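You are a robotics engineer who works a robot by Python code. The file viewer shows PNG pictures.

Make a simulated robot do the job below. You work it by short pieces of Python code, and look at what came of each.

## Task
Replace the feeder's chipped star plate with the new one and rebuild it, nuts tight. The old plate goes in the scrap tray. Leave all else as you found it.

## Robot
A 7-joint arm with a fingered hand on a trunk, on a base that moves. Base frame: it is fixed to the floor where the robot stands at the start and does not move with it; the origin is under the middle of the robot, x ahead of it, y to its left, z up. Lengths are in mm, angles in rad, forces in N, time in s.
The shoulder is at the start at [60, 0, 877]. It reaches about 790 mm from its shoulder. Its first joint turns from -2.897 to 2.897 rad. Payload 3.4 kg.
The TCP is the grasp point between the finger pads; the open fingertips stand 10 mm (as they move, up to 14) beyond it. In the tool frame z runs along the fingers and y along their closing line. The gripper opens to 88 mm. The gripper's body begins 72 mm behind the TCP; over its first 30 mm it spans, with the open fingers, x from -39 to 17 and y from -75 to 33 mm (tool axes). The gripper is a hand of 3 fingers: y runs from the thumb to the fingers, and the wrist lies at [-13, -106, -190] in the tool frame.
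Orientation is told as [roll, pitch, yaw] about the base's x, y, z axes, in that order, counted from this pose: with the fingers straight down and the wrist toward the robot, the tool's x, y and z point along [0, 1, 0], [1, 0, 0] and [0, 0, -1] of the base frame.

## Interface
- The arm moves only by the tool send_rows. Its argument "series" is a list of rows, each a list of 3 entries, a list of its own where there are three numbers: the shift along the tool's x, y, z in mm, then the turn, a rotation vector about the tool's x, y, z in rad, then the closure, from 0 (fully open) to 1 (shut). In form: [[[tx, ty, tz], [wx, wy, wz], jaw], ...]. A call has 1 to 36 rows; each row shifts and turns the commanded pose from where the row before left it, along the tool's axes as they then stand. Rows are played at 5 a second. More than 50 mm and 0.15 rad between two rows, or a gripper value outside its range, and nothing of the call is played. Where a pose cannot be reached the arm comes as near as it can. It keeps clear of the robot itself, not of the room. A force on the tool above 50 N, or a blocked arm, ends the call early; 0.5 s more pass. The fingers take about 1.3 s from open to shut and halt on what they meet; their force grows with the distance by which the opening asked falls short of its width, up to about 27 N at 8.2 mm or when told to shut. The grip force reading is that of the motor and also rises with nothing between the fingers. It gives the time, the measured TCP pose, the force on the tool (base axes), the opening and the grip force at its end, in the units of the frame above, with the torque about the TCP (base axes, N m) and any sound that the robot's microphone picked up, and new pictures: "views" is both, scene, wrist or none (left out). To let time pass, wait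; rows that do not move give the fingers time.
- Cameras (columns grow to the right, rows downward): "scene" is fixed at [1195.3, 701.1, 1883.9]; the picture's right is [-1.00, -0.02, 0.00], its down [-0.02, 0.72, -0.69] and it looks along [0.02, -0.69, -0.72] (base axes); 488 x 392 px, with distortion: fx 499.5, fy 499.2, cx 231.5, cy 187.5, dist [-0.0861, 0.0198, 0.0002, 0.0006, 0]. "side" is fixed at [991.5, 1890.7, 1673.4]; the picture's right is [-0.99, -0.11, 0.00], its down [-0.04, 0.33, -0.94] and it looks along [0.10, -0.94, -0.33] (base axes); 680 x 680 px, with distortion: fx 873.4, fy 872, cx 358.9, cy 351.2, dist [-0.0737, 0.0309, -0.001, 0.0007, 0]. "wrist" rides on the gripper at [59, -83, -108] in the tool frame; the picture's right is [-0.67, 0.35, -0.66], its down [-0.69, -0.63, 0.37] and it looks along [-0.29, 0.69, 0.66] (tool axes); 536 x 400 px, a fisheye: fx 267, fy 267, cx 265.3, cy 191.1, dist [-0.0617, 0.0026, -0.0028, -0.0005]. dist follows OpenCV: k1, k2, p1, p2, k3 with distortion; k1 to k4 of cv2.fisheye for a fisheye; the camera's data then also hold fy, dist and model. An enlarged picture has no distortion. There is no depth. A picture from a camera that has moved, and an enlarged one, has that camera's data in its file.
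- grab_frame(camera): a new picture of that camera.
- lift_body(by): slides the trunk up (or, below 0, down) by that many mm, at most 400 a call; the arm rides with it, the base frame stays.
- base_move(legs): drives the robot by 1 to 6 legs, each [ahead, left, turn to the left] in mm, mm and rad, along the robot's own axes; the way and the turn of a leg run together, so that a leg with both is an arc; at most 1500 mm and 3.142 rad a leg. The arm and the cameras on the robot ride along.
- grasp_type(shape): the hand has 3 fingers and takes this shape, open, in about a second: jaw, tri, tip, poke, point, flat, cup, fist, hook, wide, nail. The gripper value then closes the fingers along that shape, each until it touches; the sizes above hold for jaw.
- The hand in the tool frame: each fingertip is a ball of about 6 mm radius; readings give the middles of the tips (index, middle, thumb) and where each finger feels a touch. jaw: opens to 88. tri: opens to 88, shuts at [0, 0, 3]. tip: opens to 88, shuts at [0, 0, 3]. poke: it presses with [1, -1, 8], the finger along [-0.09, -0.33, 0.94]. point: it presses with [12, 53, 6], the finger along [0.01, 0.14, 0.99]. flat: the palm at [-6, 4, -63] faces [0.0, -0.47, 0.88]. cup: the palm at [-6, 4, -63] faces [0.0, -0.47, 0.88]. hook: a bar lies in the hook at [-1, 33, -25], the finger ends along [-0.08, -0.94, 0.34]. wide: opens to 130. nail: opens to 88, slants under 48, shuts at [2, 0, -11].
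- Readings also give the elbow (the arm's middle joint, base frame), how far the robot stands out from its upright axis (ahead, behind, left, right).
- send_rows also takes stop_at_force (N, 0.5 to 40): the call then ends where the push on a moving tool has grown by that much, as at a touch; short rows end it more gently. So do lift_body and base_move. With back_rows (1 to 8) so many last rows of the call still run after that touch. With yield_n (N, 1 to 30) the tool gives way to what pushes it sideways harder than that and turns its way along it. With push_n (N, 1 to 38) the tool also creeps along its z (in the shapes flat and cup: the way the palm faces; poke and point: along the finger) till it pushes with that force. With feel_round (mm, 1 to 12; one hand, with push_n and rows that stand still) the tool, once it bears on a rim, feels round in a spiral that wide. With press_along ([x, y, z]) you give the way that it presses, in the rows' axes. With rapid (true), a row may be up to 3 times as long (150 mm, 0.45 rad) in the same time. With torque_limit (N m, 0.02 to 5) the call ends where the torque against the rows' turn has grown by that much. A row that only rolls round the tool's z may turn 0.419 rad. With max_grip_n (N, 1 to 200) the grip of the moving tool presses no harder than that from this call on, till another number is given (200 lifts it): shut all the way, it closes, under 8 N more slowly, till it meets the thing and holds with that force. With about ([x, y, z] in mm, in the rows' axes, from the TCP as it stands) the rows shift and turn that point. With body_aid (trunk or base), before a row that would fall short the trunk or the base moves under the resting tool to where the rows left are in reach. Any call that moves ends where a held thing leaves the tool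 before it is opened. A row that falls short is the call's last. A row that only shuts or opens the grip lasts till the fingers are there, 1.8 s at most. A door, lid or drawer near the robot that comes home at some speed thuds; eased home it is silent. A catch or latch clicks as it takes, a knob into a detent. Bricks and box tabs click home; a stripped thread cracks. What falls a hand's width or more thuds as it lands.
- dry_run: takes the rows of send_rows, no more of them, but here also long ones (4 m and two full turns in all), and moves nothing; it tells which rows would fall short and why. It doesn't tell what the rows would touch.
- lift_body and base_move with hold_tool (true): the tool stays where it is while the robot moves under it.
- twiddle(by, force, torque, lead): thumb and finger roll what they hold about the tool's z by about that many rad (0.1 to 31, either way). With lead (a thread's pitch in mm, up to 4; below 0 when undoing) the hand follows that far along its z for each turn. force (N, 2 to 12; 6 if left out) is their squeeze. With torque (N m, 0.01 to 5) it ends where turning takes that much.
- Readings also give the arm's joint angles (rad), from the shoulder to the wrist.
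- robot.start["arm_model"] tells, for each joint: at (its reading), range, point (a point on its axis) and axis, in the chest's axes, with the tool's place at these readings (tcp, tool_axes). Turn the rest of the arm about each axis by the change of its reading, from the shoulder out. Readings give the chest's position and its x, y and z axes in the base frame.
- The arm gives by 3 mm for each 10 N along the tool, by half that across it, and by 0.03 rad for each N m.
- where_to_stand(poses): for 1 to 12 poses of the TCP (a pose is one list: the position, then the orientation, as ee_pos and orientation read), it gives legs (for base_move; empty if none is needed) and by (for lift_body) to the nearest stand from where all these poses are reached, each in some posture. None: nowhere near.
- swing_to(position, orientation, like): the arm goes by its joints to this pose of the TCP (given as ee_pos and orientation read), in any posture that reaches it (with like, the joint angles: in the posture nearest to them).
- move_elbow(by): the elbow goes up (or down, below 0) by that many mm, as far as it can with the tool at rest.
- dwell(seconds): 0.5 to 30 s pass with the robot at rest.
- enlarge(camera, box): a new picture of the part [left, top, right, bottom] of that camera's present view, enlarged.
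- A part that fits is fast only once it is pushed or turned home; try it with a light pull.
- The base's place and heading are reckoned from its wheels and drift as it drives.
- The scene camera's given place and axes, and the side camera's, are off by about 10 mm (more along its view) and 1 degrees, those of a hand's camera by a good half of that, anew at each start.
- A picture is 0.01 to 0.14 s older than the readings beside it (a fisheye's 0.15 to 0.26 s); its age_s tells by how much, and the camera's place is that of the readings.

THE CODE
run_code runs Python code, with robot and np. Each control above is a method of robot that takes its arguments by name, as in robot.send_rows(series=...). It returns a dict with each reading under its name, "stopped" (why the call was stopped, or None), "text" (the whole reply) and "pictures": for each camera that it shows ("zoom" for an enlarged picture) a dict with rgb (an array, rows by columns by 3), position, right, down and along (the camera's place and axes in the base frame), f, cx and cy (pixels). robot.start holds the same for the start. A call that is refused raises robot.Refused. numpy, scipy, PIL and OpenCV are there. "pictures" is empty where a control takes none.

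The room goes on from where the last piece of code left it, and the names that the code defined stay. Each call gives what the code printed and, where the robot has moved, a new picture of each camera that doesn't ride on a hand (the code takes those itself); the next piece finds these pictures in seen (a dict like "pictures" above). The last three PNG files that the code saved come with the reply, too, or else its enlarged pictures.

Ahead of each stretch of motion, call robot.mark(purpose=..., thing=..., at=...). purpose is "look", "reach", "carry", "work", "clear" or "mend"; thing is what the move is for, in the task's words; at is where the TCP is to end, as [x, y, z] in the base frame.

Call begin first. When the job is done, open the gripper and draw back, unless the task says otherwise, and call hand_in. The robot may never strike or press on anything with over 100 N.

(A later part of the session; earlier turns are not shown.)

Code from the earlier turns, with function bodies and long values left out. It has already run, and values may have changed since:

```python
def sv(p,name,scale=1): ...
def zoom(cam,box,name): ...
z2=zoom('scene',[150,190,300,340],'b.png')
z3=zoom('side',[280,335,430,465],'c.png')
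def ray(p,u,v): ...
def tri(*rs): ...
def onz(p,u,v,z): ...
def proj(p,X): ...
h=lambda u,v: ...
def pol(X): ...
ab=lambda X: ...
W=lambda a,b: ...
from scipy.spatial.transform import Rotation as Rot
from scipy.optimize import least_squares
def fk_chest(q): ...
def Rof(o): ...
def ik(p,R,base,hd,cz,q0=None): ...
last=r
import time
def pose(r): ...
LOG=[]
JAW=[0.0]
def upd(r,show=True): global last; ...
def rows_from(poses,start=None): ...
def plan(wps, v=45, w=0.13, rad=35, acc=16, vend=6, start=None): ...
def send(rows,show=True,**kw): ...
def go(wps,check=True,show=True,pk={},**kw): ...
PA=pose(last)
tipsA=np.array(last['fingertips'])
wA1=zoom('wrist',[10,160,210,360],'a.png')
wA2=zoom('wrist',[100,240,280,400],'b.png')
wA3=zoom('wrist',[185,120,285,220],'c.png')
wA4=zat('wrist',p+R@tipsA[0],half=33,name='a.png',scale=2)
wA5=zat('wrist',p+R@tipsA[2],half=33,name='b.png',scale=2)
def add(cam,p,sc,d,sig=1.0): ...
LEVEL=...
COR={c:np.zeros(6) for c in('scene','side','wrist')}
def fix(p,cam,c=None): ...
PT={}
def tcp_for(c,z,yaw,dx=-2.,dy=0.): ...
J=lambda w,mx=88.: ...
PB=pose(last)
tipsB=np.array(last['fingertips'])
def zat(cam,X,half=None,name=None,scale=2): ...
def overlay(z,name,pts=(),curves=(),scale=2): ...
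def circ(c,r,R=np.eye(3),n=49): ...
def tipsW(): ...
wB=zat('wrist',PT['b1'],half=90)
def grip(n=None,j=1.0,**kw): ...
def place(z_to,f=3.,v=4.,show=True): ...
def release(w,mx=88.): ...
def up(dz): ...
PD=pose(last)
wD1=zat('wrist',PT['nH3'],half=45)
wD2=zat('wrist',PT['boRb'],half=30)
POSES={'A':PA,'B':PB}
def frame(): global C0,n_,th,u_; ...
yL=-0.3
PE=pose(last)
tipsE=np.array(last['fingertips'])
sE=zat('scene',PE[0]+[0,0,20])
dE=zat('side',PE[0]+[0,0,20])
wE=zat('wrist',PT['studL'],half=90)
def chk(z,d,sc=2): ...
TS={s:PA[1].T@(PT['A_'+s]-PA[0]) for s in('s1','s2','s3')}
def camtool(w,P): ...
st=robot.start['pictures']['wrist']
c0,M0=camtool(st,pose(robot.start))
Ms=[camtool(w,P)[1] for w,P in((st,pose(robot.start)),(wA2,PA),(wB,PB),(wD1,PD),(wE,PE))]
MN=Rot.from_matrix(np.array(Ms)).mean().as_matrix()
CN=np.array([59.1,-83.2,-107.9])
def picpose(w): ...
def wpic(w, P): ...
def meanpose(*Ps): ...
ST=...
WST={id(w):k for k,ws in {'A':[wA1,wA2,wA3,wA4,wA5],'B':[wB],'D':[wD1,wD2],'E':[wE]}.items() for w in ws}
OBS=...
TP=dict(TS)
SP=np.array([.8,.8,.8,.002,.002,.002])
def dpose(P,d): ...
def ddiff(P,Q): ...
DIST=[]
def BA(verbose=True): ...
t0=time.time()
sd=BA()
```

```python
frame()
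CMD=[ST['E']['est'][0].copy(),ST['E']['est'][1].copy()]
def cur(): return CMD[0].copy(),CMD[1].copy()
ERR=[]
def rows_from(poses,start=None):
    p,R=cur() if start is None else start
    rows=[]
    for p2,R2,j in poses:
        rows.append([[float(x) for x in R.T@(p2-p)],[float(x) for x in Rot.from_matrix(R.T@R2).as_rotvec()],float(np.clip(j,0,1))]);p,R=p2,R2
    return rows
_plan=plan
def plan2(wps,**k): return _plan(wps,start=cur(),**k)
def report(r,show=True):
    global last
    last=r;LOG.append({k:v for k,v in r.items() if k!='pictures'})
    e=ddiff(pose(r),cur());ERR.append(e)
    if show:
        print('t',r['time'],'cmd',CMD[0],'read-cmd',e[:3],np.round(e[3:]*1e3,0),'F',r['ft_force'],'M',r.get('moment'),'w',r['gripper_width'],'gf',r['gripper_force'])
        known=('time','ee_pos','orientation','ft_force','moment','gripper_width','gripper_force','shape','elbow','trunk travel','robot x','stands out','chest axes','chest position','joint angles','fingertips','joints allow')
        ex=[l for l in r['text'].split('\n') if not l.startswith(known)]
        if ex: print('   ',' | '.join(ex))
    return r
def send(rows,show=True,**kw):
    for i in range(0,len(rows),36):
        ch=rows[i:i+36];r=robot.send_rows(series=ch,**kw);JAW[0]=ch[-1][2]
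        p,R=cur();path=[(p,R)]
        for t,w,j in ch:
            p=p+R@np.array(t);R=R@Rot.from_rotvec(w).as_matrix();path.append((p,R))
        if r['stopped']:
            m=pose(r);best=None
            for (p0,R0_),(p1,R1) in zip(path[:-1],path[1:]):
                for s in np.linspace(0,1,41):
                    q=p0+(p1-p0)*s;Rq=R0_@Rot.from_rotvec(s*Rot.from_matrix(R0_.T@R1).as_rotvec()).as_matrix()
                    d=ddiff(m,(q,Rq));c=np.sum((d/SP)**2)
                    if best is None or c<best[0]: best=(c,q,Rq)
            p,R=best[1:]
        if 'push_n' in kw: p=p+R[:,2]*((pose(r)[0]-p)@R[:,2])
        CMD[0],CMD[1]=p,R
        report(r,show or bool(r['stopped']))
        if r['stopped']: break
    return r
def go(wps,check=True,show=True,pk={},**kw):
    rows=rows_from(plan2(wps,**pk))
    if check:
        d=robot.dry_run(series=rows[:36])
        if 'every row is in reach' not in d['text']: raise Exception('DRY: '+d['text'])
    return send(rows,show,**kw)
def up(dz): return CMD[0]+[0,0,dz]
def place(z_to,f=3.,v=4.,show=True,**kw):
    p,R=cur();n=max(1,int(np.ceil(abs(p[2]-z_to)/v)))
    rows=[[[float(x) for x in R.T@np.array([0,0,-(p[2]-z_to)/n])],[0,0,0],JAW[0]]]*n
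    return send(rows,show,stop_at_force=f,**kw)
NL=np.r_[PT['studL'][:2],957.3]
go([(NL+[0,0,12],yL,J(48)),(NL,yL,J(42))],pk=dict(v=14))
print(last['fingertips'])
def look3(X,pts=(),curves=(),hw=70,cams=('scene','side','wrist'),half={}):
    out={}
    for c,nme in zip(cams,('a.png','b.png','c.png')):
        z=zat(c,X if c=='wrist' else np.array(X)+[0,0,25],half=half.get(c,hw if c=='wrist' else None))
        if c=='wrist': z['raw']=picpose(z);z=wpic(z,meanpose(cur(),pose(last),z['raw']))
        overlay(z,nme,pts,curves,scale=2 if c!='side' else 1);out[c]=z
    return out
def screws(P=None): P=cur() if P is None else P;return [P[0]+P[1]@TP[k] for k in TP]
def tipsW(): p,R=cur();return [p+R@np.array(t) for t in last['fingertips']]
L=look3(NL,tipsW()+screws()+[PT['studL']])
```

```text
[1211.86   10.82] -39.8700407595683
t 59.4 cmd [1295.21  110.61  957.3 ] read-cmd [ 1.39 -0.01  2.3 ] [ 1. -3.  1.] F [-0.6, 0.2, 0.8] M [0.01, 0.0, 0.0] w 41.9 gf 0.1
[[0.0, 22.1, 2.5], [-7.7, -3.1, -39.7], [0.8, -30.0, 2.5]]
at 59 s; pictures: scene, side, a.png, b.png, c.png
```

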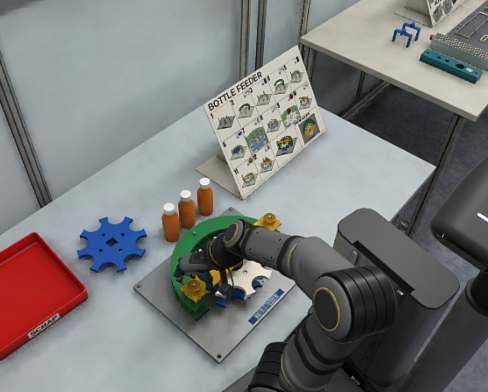

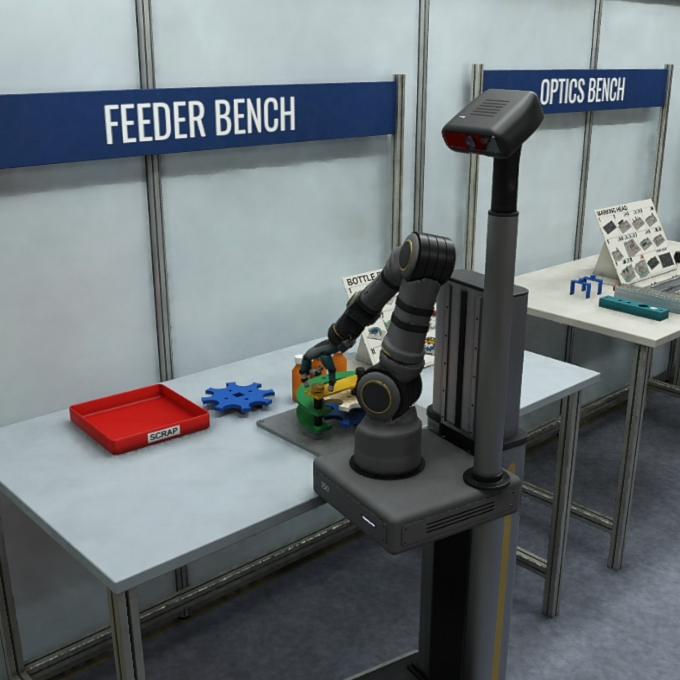

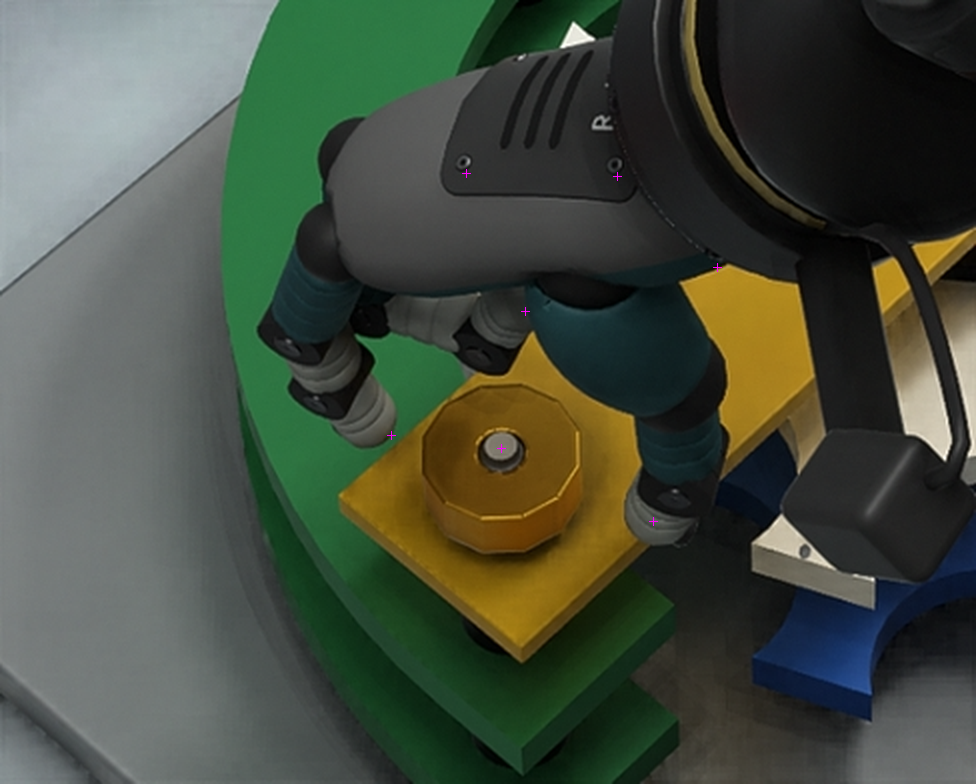

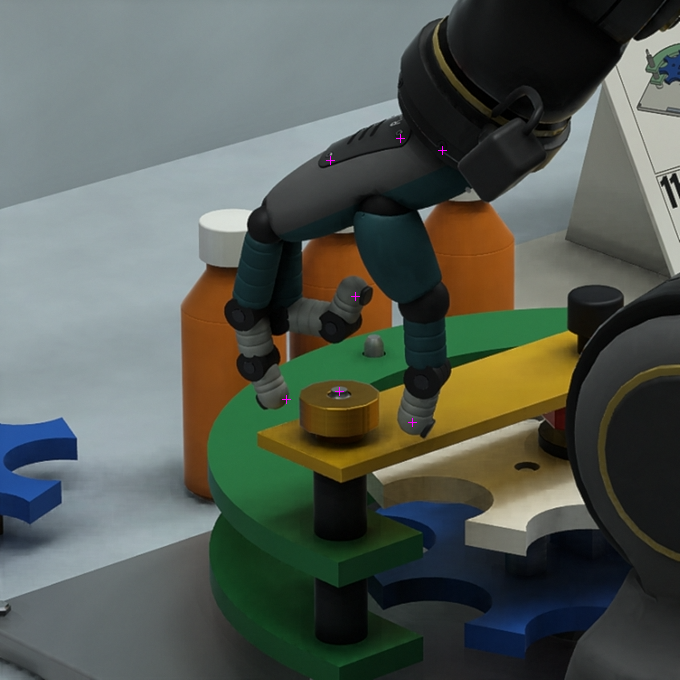

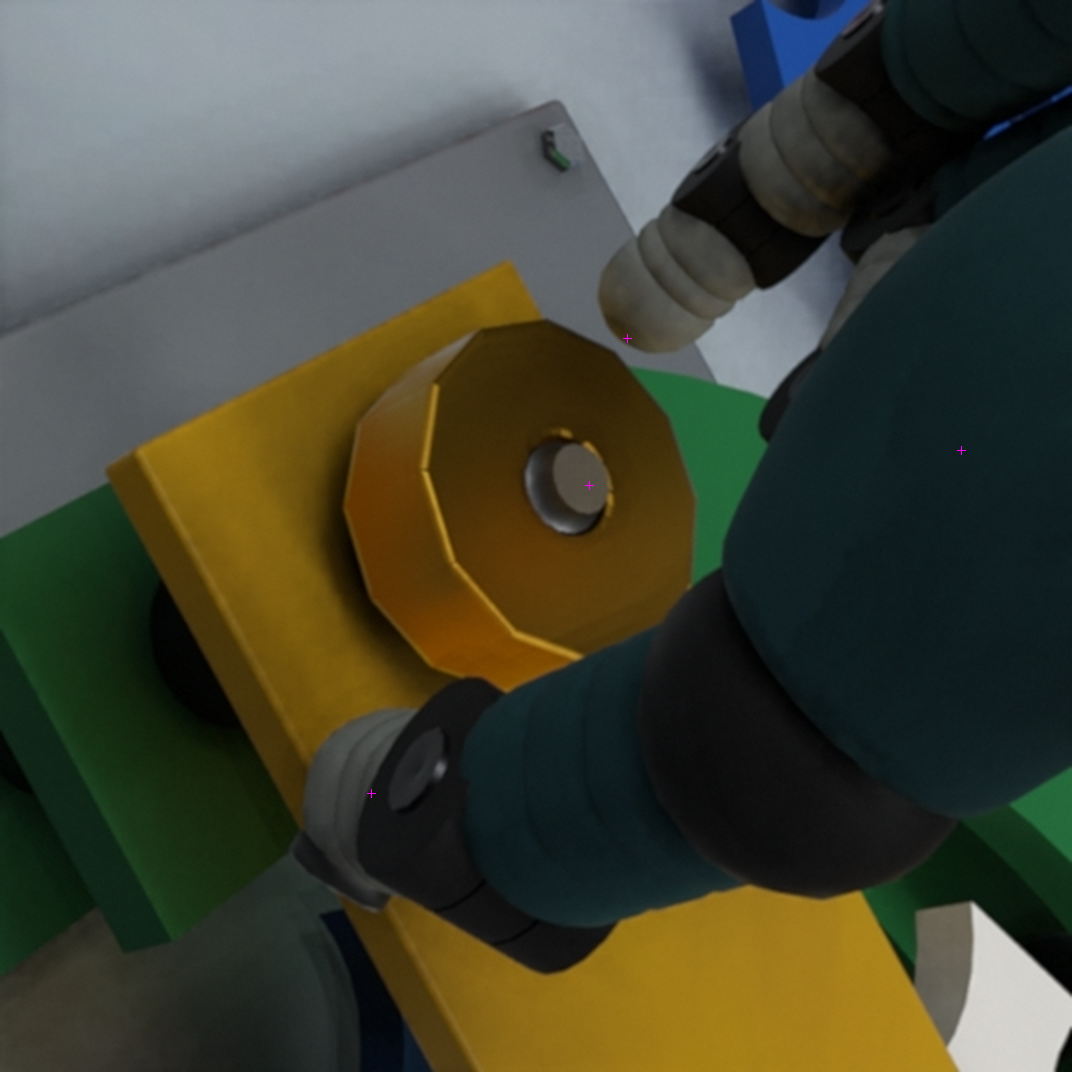

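```python
robot.mark(purpose="work",thing="left brass nut",at=(NL+[0,0,8]).tolist())
go([(NL+[0,0,-1.8],yL,J(36))],show=False)
def twid(**k):
    z0=pose(last)[0][2]
    r=robot.twiddle(**k);CMD[0]=CMD[0]+[0,0,pose(r)[0][2]-z0];report(r);print('   tips',r['fingertips'],'pos',r['ee_pos'],r['orientation']);return r
r=twid(by=-6.3,force=10,lead=-1.25)
L=look3(NL,tipsW()+screws()+[PT['studL']])
```

```text
t 114.2 cmd [1295.21  110.61  956.5 ] read-cmd [-2.71 -0.61  0.9 ] [   2.  -11. 1044.] F [-0.5, -0.5, -1.3] M [-0.01, -0.02, -0.01] w 33.5 gf 0.0
    mean force: [-0.17, -0.48, -0.03] | the trunk leant on something, up to 11 N | fingers rolled: -6.301 | strokes: 6
   tips [[-0.2, 22.7, 3.1], [-7.7, -3.1, -39.7], [0.0, -23.3, 3.3]] pos [1292.5, 110.0, 957.4] [-0.001, -0.011, 0.744]
at 114 s; pictures: scene, side, a.png, b.png, c.png
```

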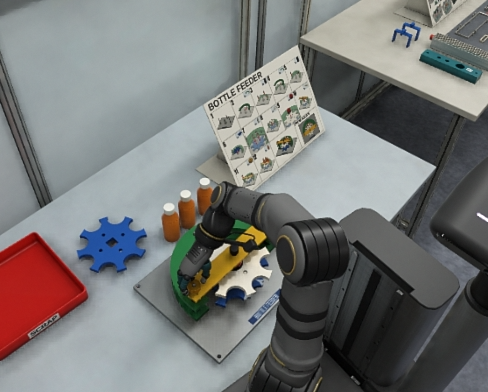

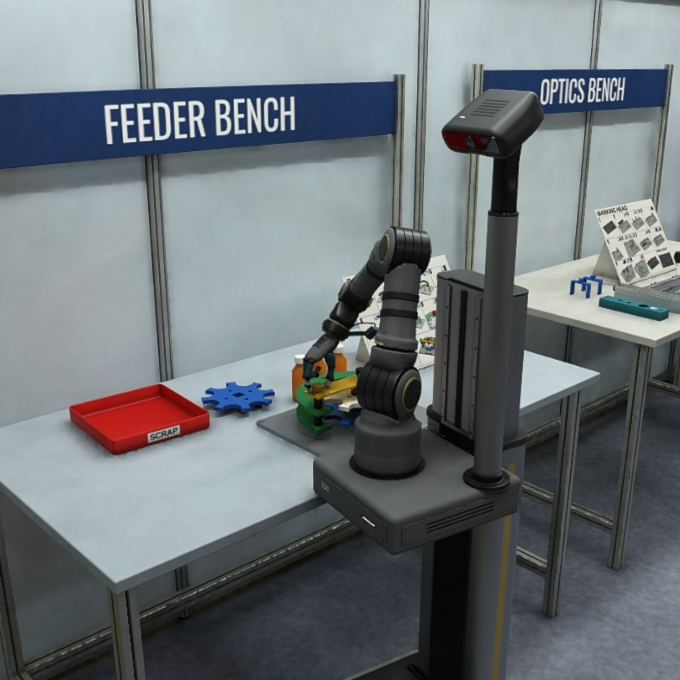

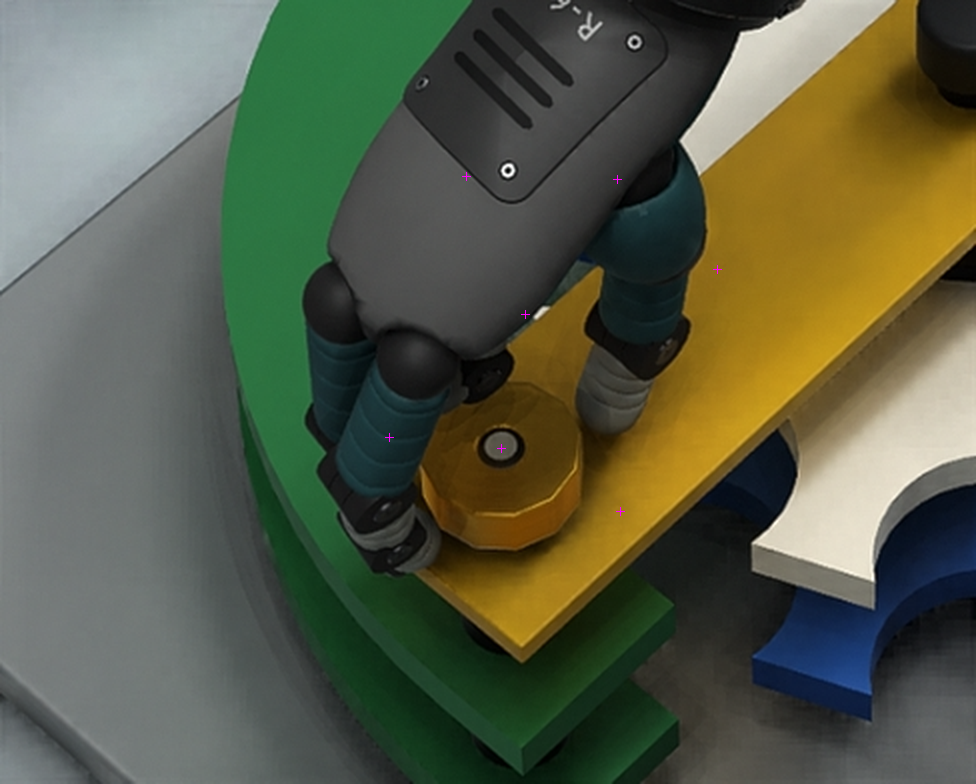

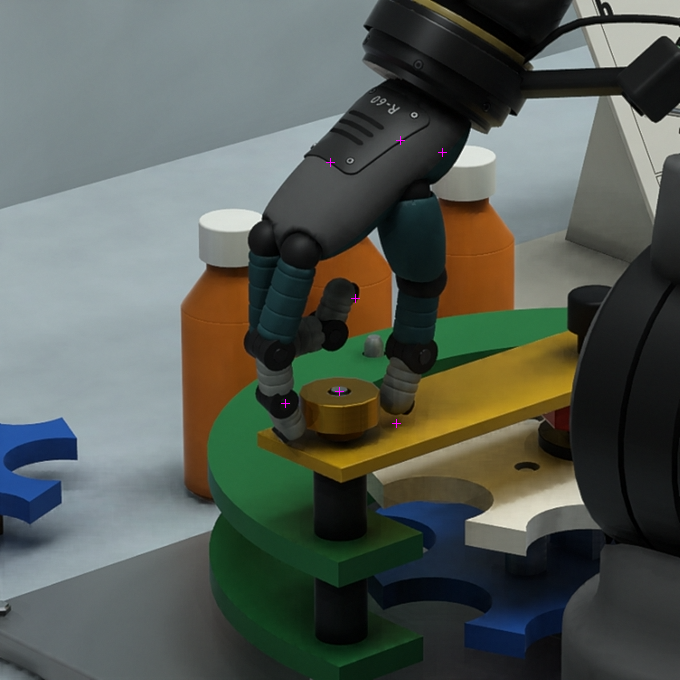

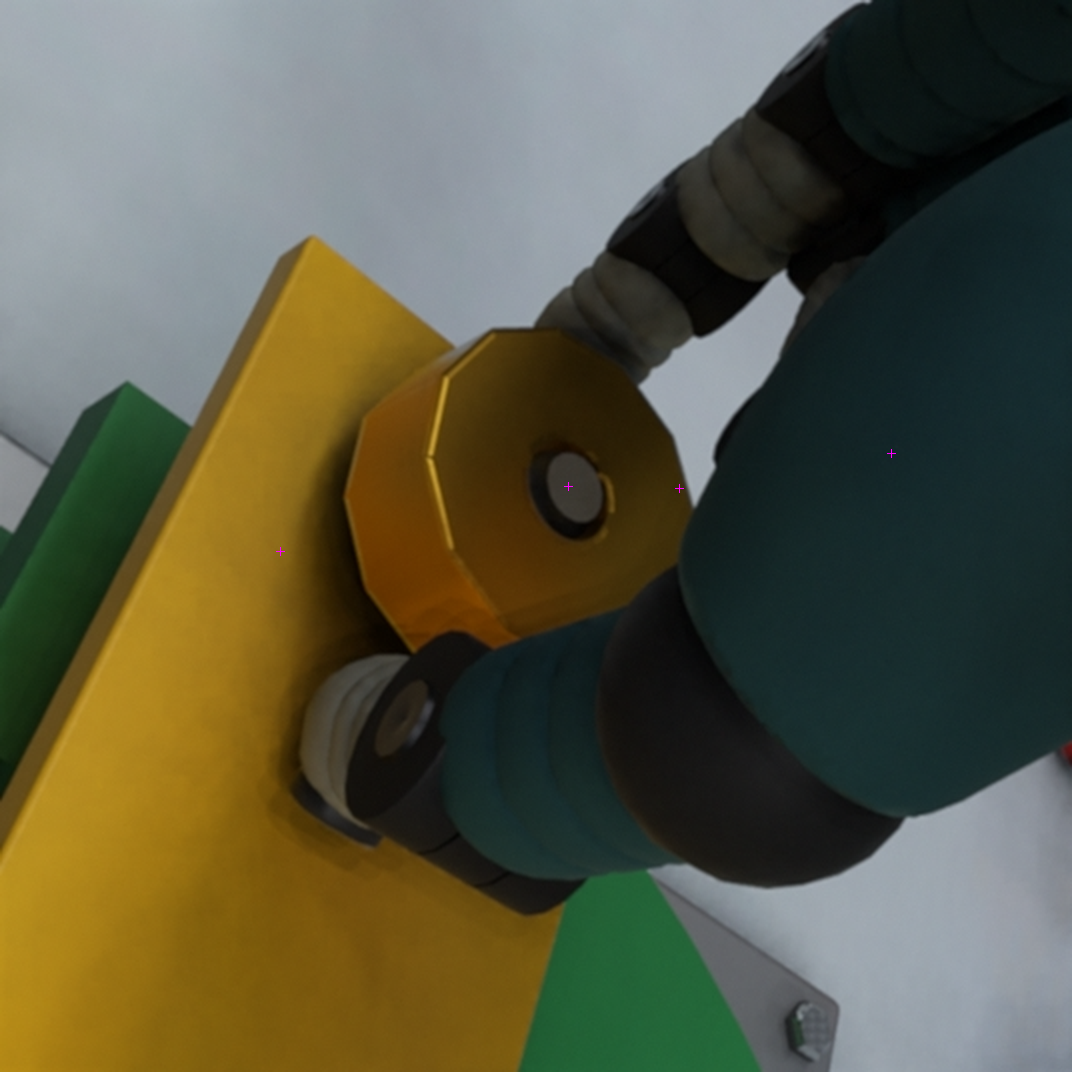

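```python
print(last['text'])
print([ (l['time'],l['chest position'][2],l['trunk travel left (down, up)'][1]) for l in LOG[-12:]])
zoom('side',[295,400,435,540],'a.png');z_=zoom('scene',[190,310,290,392],'b.png');sv(z_,'b.png',2);zoom('side',[400,380,560,540],'c.png')
```

```text
time: 114.2
ee_pos: [1292.5, 110.0, 957.4]
orientation: [-0.001, -0.011, 0.744]
ft_force: [-0.5, -0.5, -1.3]
mean force: [-0.17, -0.48, -0.03]
moment: [-0.01, -0.02, -0.01]
gripper_width: 33.5
gripper_force: 0.0
shape: tip
fingertips: [[-0.2, 22.7, 3.1], [-7.7, -3.1, -39.7], [0.0, -23.3, 3.3]]
joint angles: [2.763, 0.25, 0.883, 2.068, 0.45, 1.196, -2.15]
elbow: [1096.6, 266.3, 1305.3]
the trunk leant on something, up to 11 N
trunk travel left (down, up): [-532.0, 58.0]
robot x, y, heading: [1070.6, 316.5, 0.691]
stands out: [272.0, 274.0, 280.0, 368.0]
chest position: [1070.0, 315.4, 1059.7]
chest axes: [[0.7698, 0.6383, 0.0012], [-0.6383, 0.7698, -0.0001], [-0.0009, -0.0007, 1.0]]
fingers rolled: -6.301
strokes: 6
[(42.1, 1059.2, 56.0), (43.4, 1059.2, 56.0), (45.7, 1059.2, 56.0), (47.3, 1059.2, 56.0), (50.6, 1059.4, 56.0), (52.4, 1059.3, 57.0), (53.8, 1059.4, 57.0), (57.3, 1060.1, 57.0), (58.2, 1060.1, 57.0), (59.4, 1060.1, 57.0), (60.1, 1060.1, 57.0), (114.2, 1059.7, 58.0)]
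at 114 s; pictures: a.png, b.png, c.png
```

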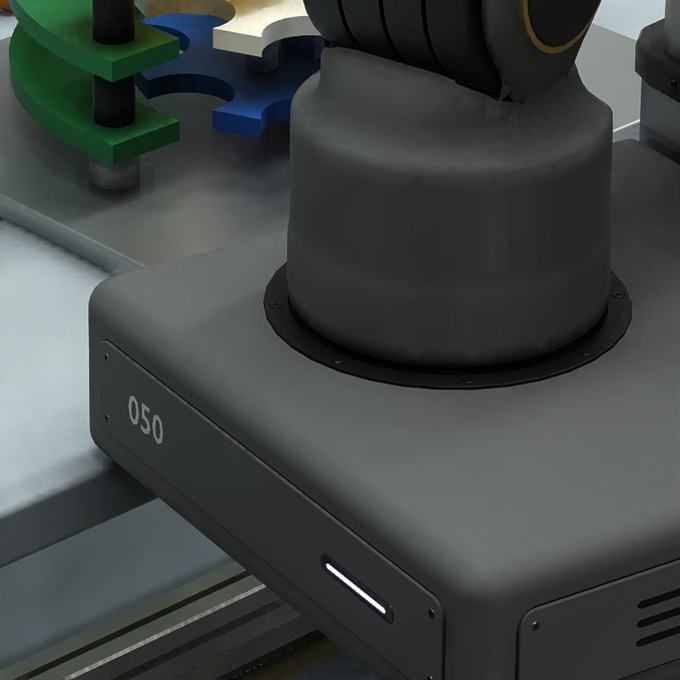

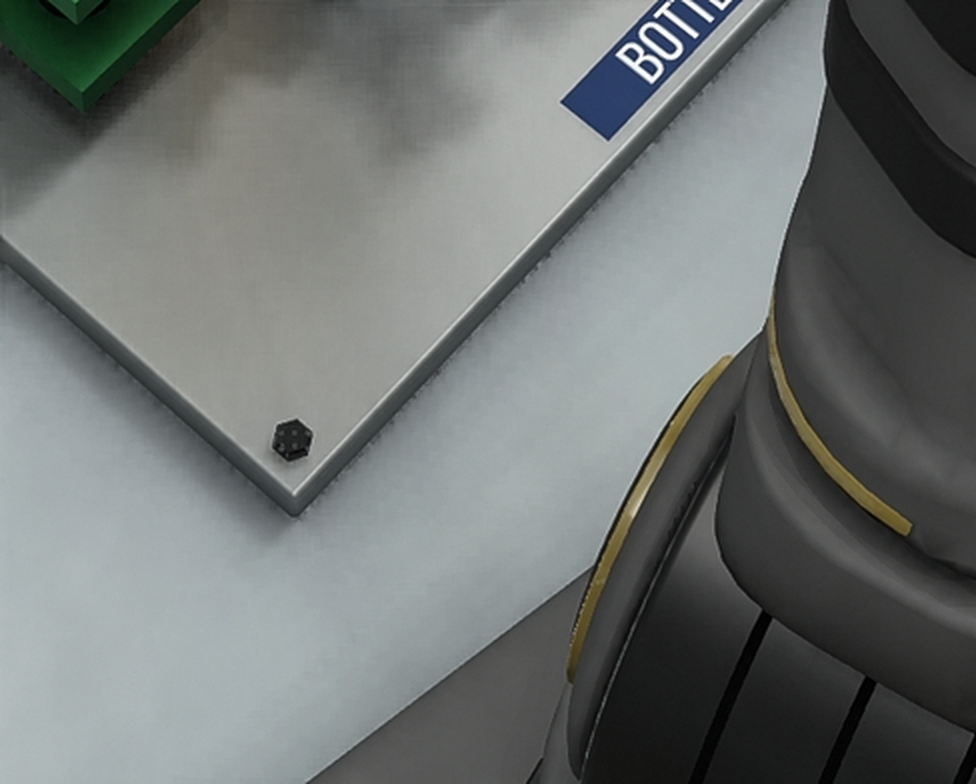

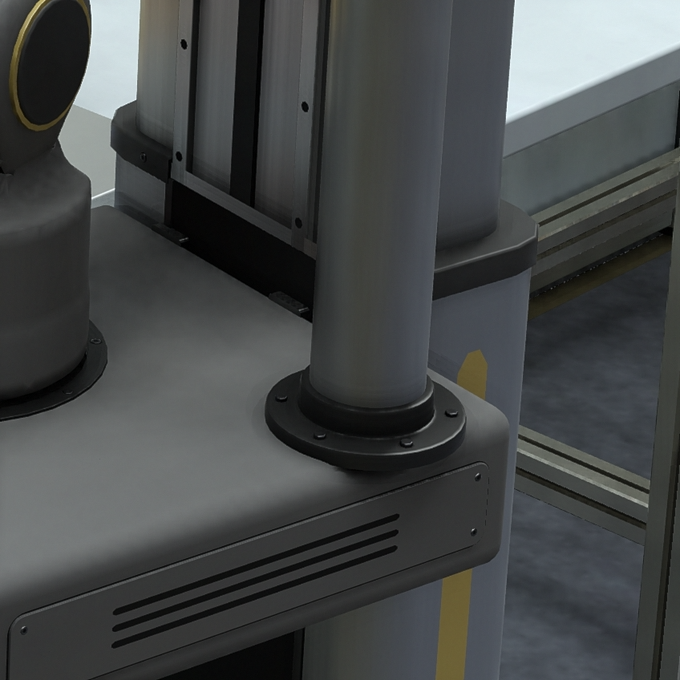

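```python
Sf=fix(robot.start['pictures']['scene'],'scene');Df=fix(robot.start['pictures']['side'],'side')
print('edge',[ab(onz(Sf,*px,821.5)) for px in [(240,391),(436,167)]],[ab(onz(Df,*px,821.5)) for px in [(115,585),(600,373)]])
zq=fix(z_,'scene');print('carrier side edge',[ab(onz(zq,*h(*px),903)) for px in [(310,781),(586,572)]])
zs=fix(zoom('side',[295,400,435,540],'a.png'),'side')
for z in (897,902,907): print(z,ab(onz(zs,92,292,z)),ab(onz(zs,490,592,z)))
X=onz(zs,92,292,902);o,d=ray(zs,95,452);t=((X-o)[:2]@d[:2])/(d[:2]@d[:2]);print('bottom',o+d*t)
print('robot',ab(last['robot x, y, heading']))
```

```text
edge [array([ 193.61, -192.77]), array([-743.32, -189.13])] [array([ 754.24, -199.43]), array([-739.28, -192.87])]
carrier side edge [array([ 245.47, -185.63]), array([ 172.37, -199.5 ])]
897 [ 298.5  -181.87] [ 349.18 -461.09]
902 [ 305.   -189.57] [ 355.34 -466.99]
907 [ 311.49 -197.27] [ 361.51 -472.9 ]
bottom [1261.45  366.35  828.39]
robot [ 144.05 -304.37]
at 114 s; pictures: a.png
```

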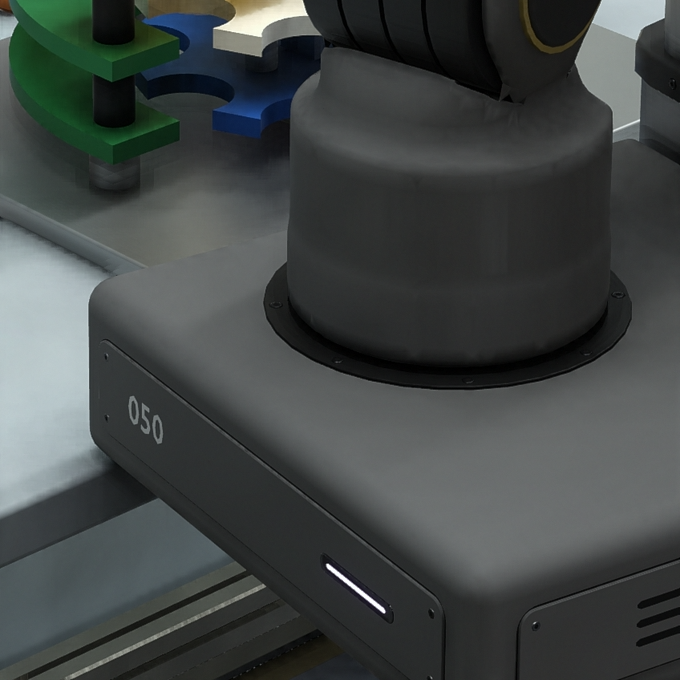

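```python
def sync():
    w=robot.grab_frame(camera='wrist')['pictures']['wrist'];P=meanpose(pose(last),picpose(w))
    print('sync: pic-read',ddiff(picpose(w),pose(last))*[1,1,1,1e3,1e3,1e3]);CMD[0],CMD[1]=P
robot.mark(purpose="mend",thing="trunk clearance over the table",at=(pose(last)[0]+[0,0,45]).tolist())
CMD[0],CMD[1]=pose(last);JAW[0]=J(33)
r=robot.lift_body(by=45);CMD[0]=CMD[0]+[0,0,45];report(r);sync();print(r['chest position'],r['trunk travel left (down, up)'])
TI=np.array([-0.2,48.7,2.4])
yS=0.2;RS=Rof([0,0,yS])
def tip_at(c,r_,ang,z,R,T=TI): return np.array([c[0]+r_*np.cos(ang),c[1]+r_*np.sin(ang),z])-R@T
a0=yS
robot.mark(purpose="reach",thing="left brass nut",at=tip_at(NL,25,a0,955.5,RS).tolist())
go([(tip_at(NL,27,a0,980,RS),yS,0.),(tip_at(NL,25,a0,955.0,RS),yS,0.)],pk=dict(rad=12,v=25))
print(last['fingertips'],last['joint angles'],last['trunk travel left (down, up)'])
L=look3(NL,tipsW()+screws()+[PT['studL']])
```

```text
t 115.3 cmd [1292.5  110.  1002.4] read-cmd [ 1.2  0.1 -0.4] [0. 0. 0.] F [0.1, 0.2, -0.2] M [0.01, 0.0, -0.01] w 33.5 gf 0.0
sync: pic-read [-0.07  0.59  0.31 -0.48  3.57 -2.38]
[1068.9, 314.7, 1102.9] [-577.0, 13.0]
t 117.2 cmd [1271.94  106.1   957.4 ] read-cmd [-0.74 -2.1   0.6 ] [-0. -4.  2.] F [-0.6, -0.3, -0.8] M [-0.03, 0.02, -0.03] w 75.7 gf 0.1
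[[0.9, 49.4, 2.0], [-7.7, -3.1, -39.7], [-0.4, -50.1, 0.8]] [2.482, 0.099, 0.415, 2.337, 0.815, 0.906, -2.159] [-577.0, 13.0]
at 119 s; pictures: scene, side, a.png, b.png, c.png
```

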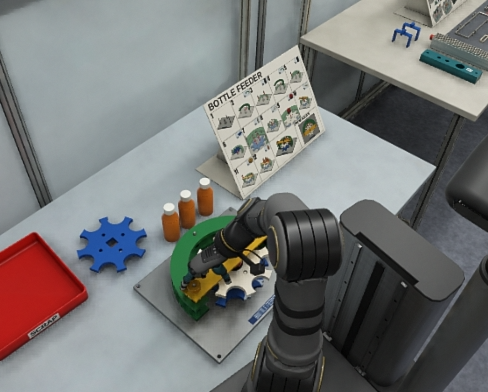

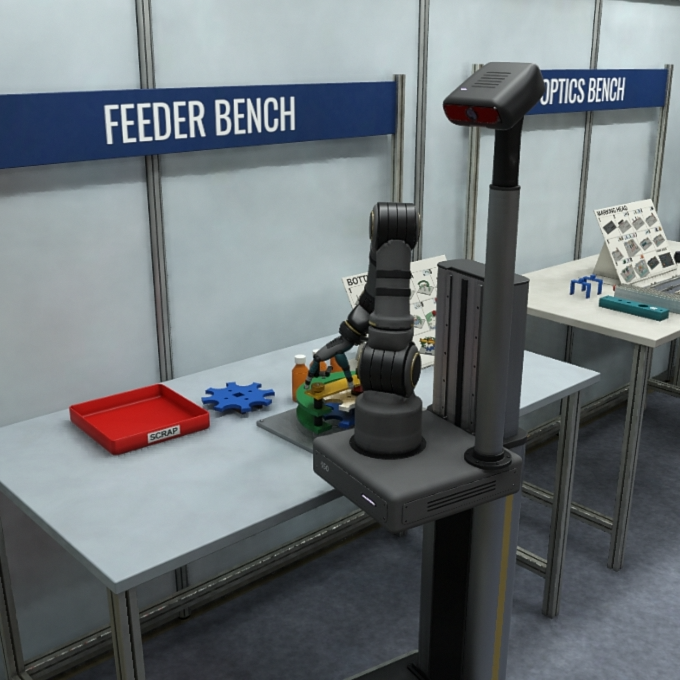

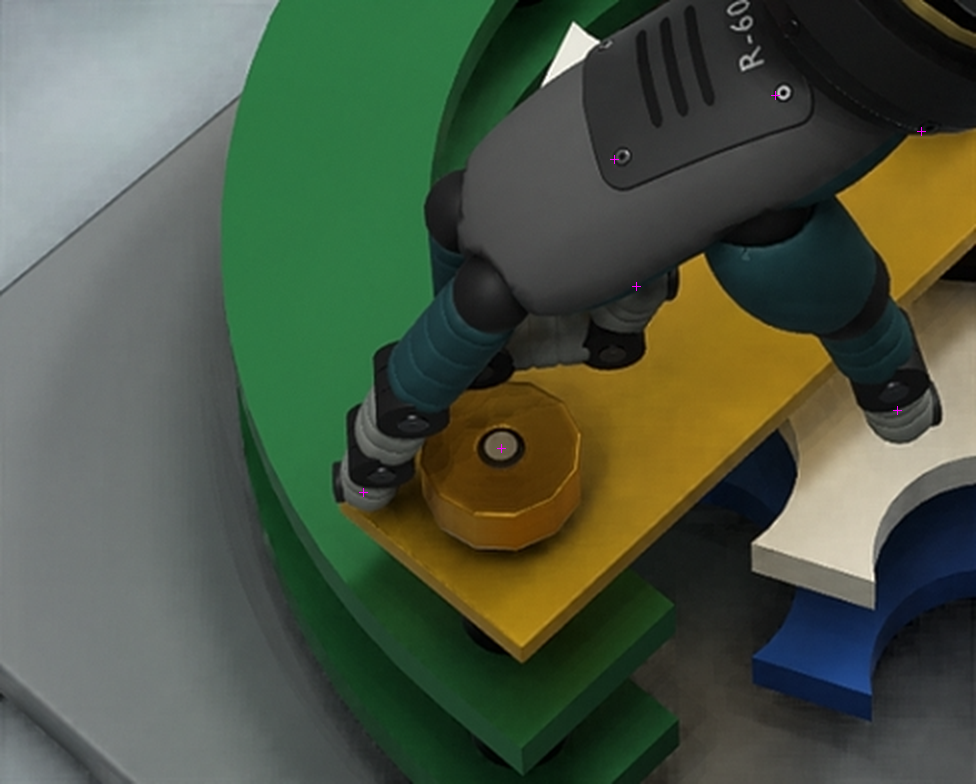

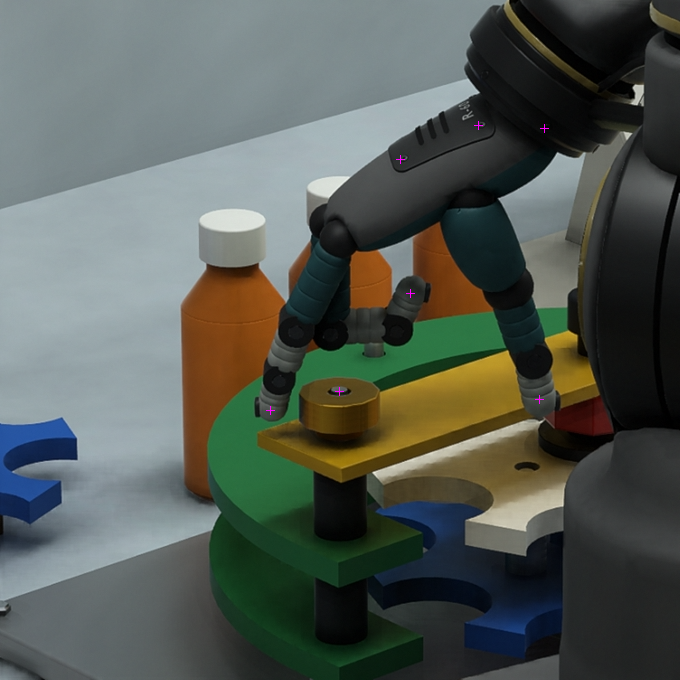

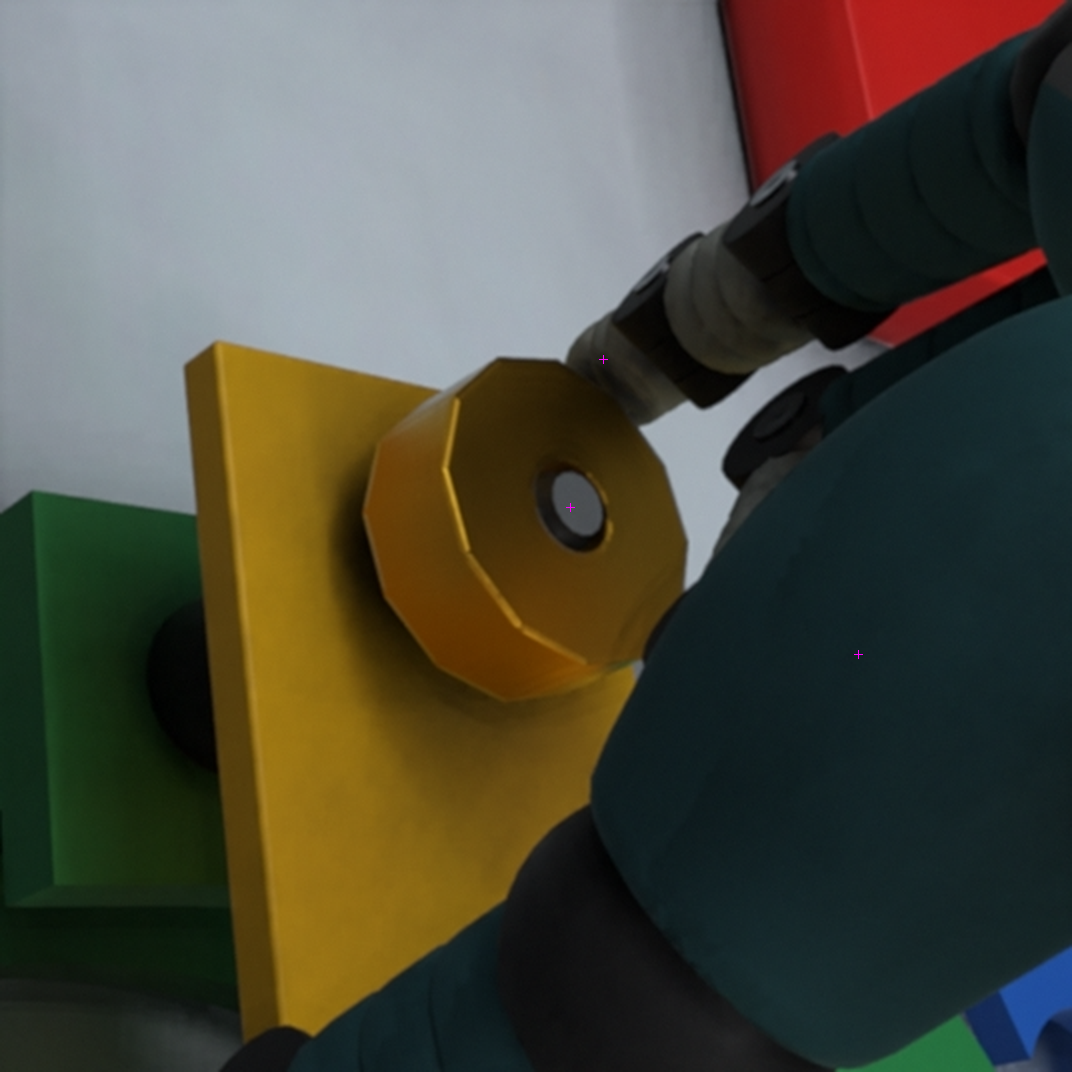

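```python
CMD[0]+=np.array([-1.2,-1.2,0.2])
jS=0.15;TI2=np.array([0.,42.8,2.8])
def orbit(c,R,T,j,a0,turns,z0,z1,r_,r_in=None,r_out=None,N=16,show=True):
    n=int(round(abs(turns)*N));ps=[]
    for i in range(1,n+1):
        rr=r_
        if r_in is not None and i<3: rr=r_in+(r_-r_in)*i/3
        if r_out is not None and i>n-2: rr=r_+(r_out-r_)*(i-(n-2))/2
        ps.append((tip_at(c,rr,a0+np.sign(turns)*2*np.pi*i/N,z0+(z1-z0)*i/n,R,T),R,j))
    send(rows_from(ps),show);return a0+np.sign(turns)*2*np.pi*n/N
robot.mark(purpose="work",thing="left brass nut",at=tip_at(NL,18.5,a0,958,RS,TI2).tolist())
go([(tip_at(NL,24,a0,956.3,RS,TI2),yS,jS)],show=False)
aa=orbit(NL,RS,TI2,jS,a0,1.125,956.3,958,18.5,r_in=24)
print(last['fingertips'])
L=look3(NL,tipsW()+screws()+[PT['studL']])
```

```text
t 124.0 cmd [1263.48  117.53  960.8 ] read-cmd [ 2.12  0.77 -0.3 ] [-2. -4.  2.] F [-0.3, -0.7, 0.4] M [0.03, -0.03, -0.01] w 76.8 gf 0.0
[[0.8, 43.4, 4.1], [-7.7, -3.1, -39.7], [-0.2, -44.3, 3.9]]
at 124 s; pictures: scene, side, a.png, b.png, c.png
```

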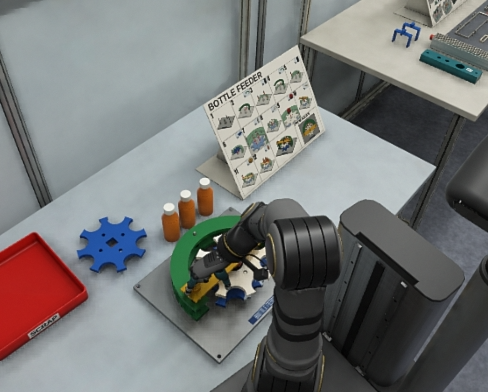

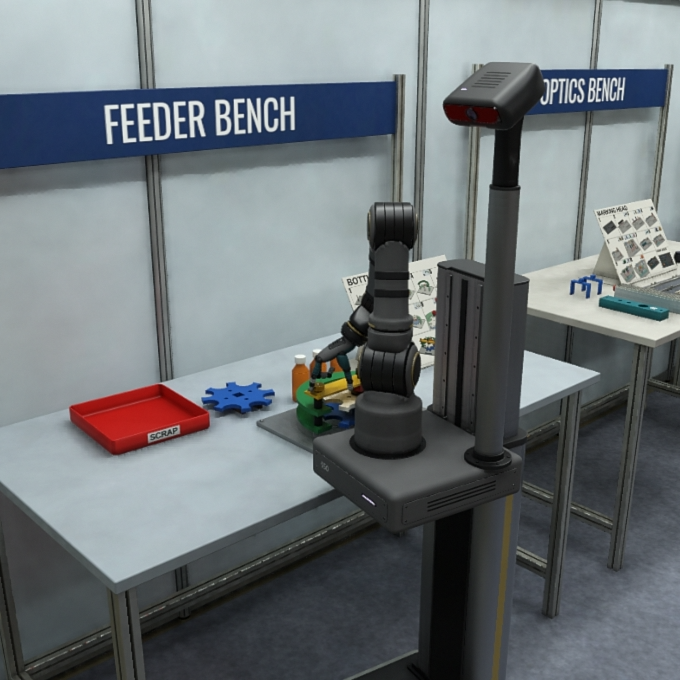

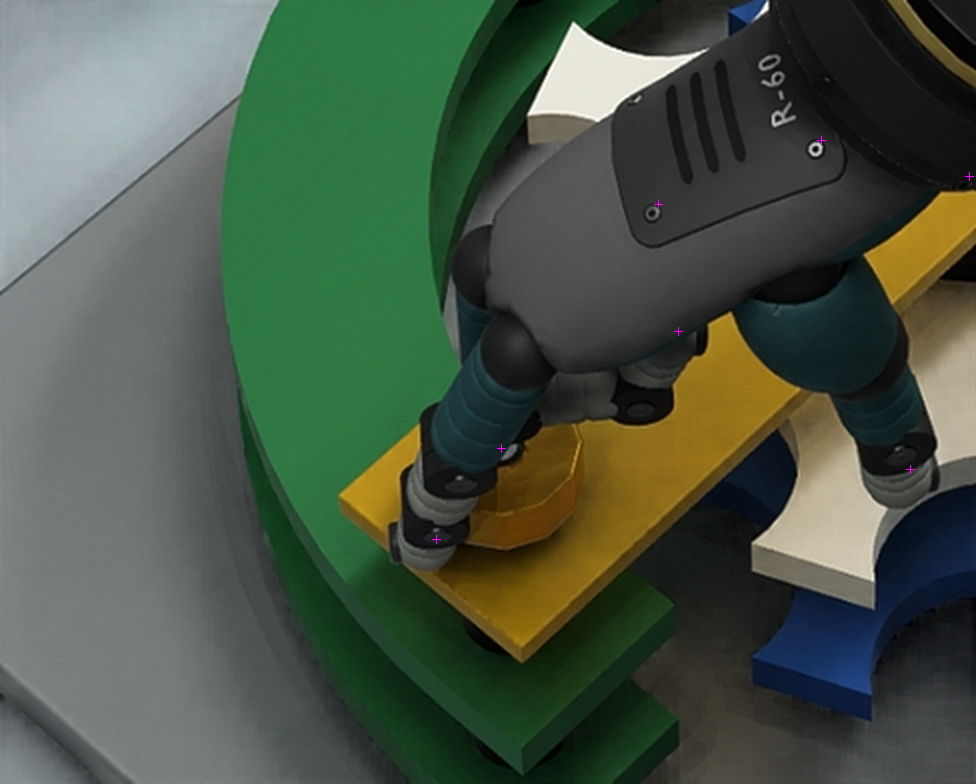

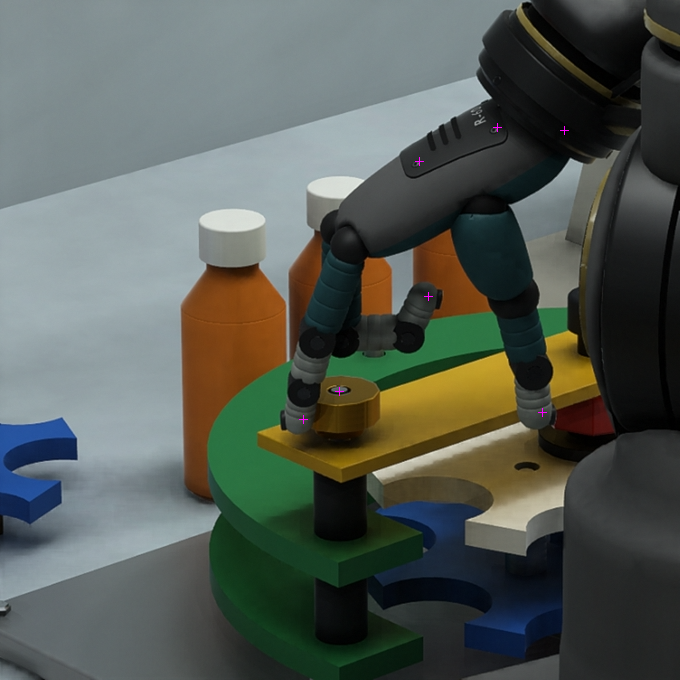

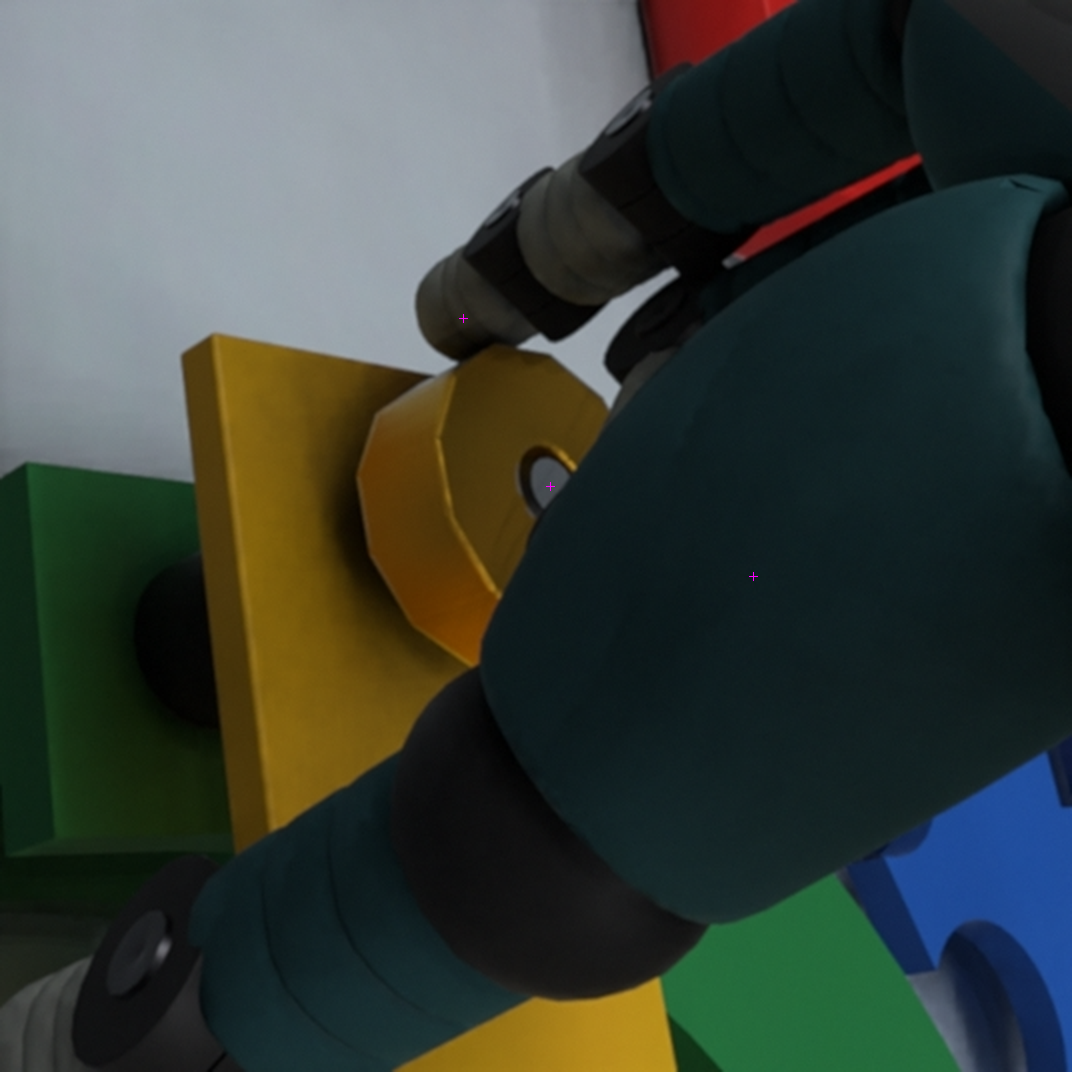

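```python
CMD[0]+=np.array([1.2,1.0,0.]);TI2=np.array([0.5,43.4,4.0])
aa=orbit(NL,RS,TI2,jS,aa,1.875,957,960,16.8)
print(last['fingertips'])
dz_=zat('side',PT['studL'],half=28);overlay(dz_,'a.png',[],[circ([*NL[:2],z],14.3) for z in (960.3,965.3)],scale=1)
sz_=zat('scene',PT['studL'],half=30);overlay(sz_,'b.png',screws(),[circ([*NL[:2],z],14.3) for z in (960.3,965.3)],scale=2)
```

```text
t 130.6 cmd [1269.24  104.84  964.  ] read-cmd [-1.64  0.76  0.9 ] [-3. -2. -1.] F [0.5, 0.1, -0.6] M [-0.03, -0.02, 0.0] w 75.3 gf 0.1
    touch: [[1.0, 41.8, 2.1], -, -]
[[1.5, 46.6, 2.2], [-7.7, -3.1, -39.7], [-0.2, -44.3, 3.9]]
at 131 s; pictures: scene, side, a.png, b.png
```

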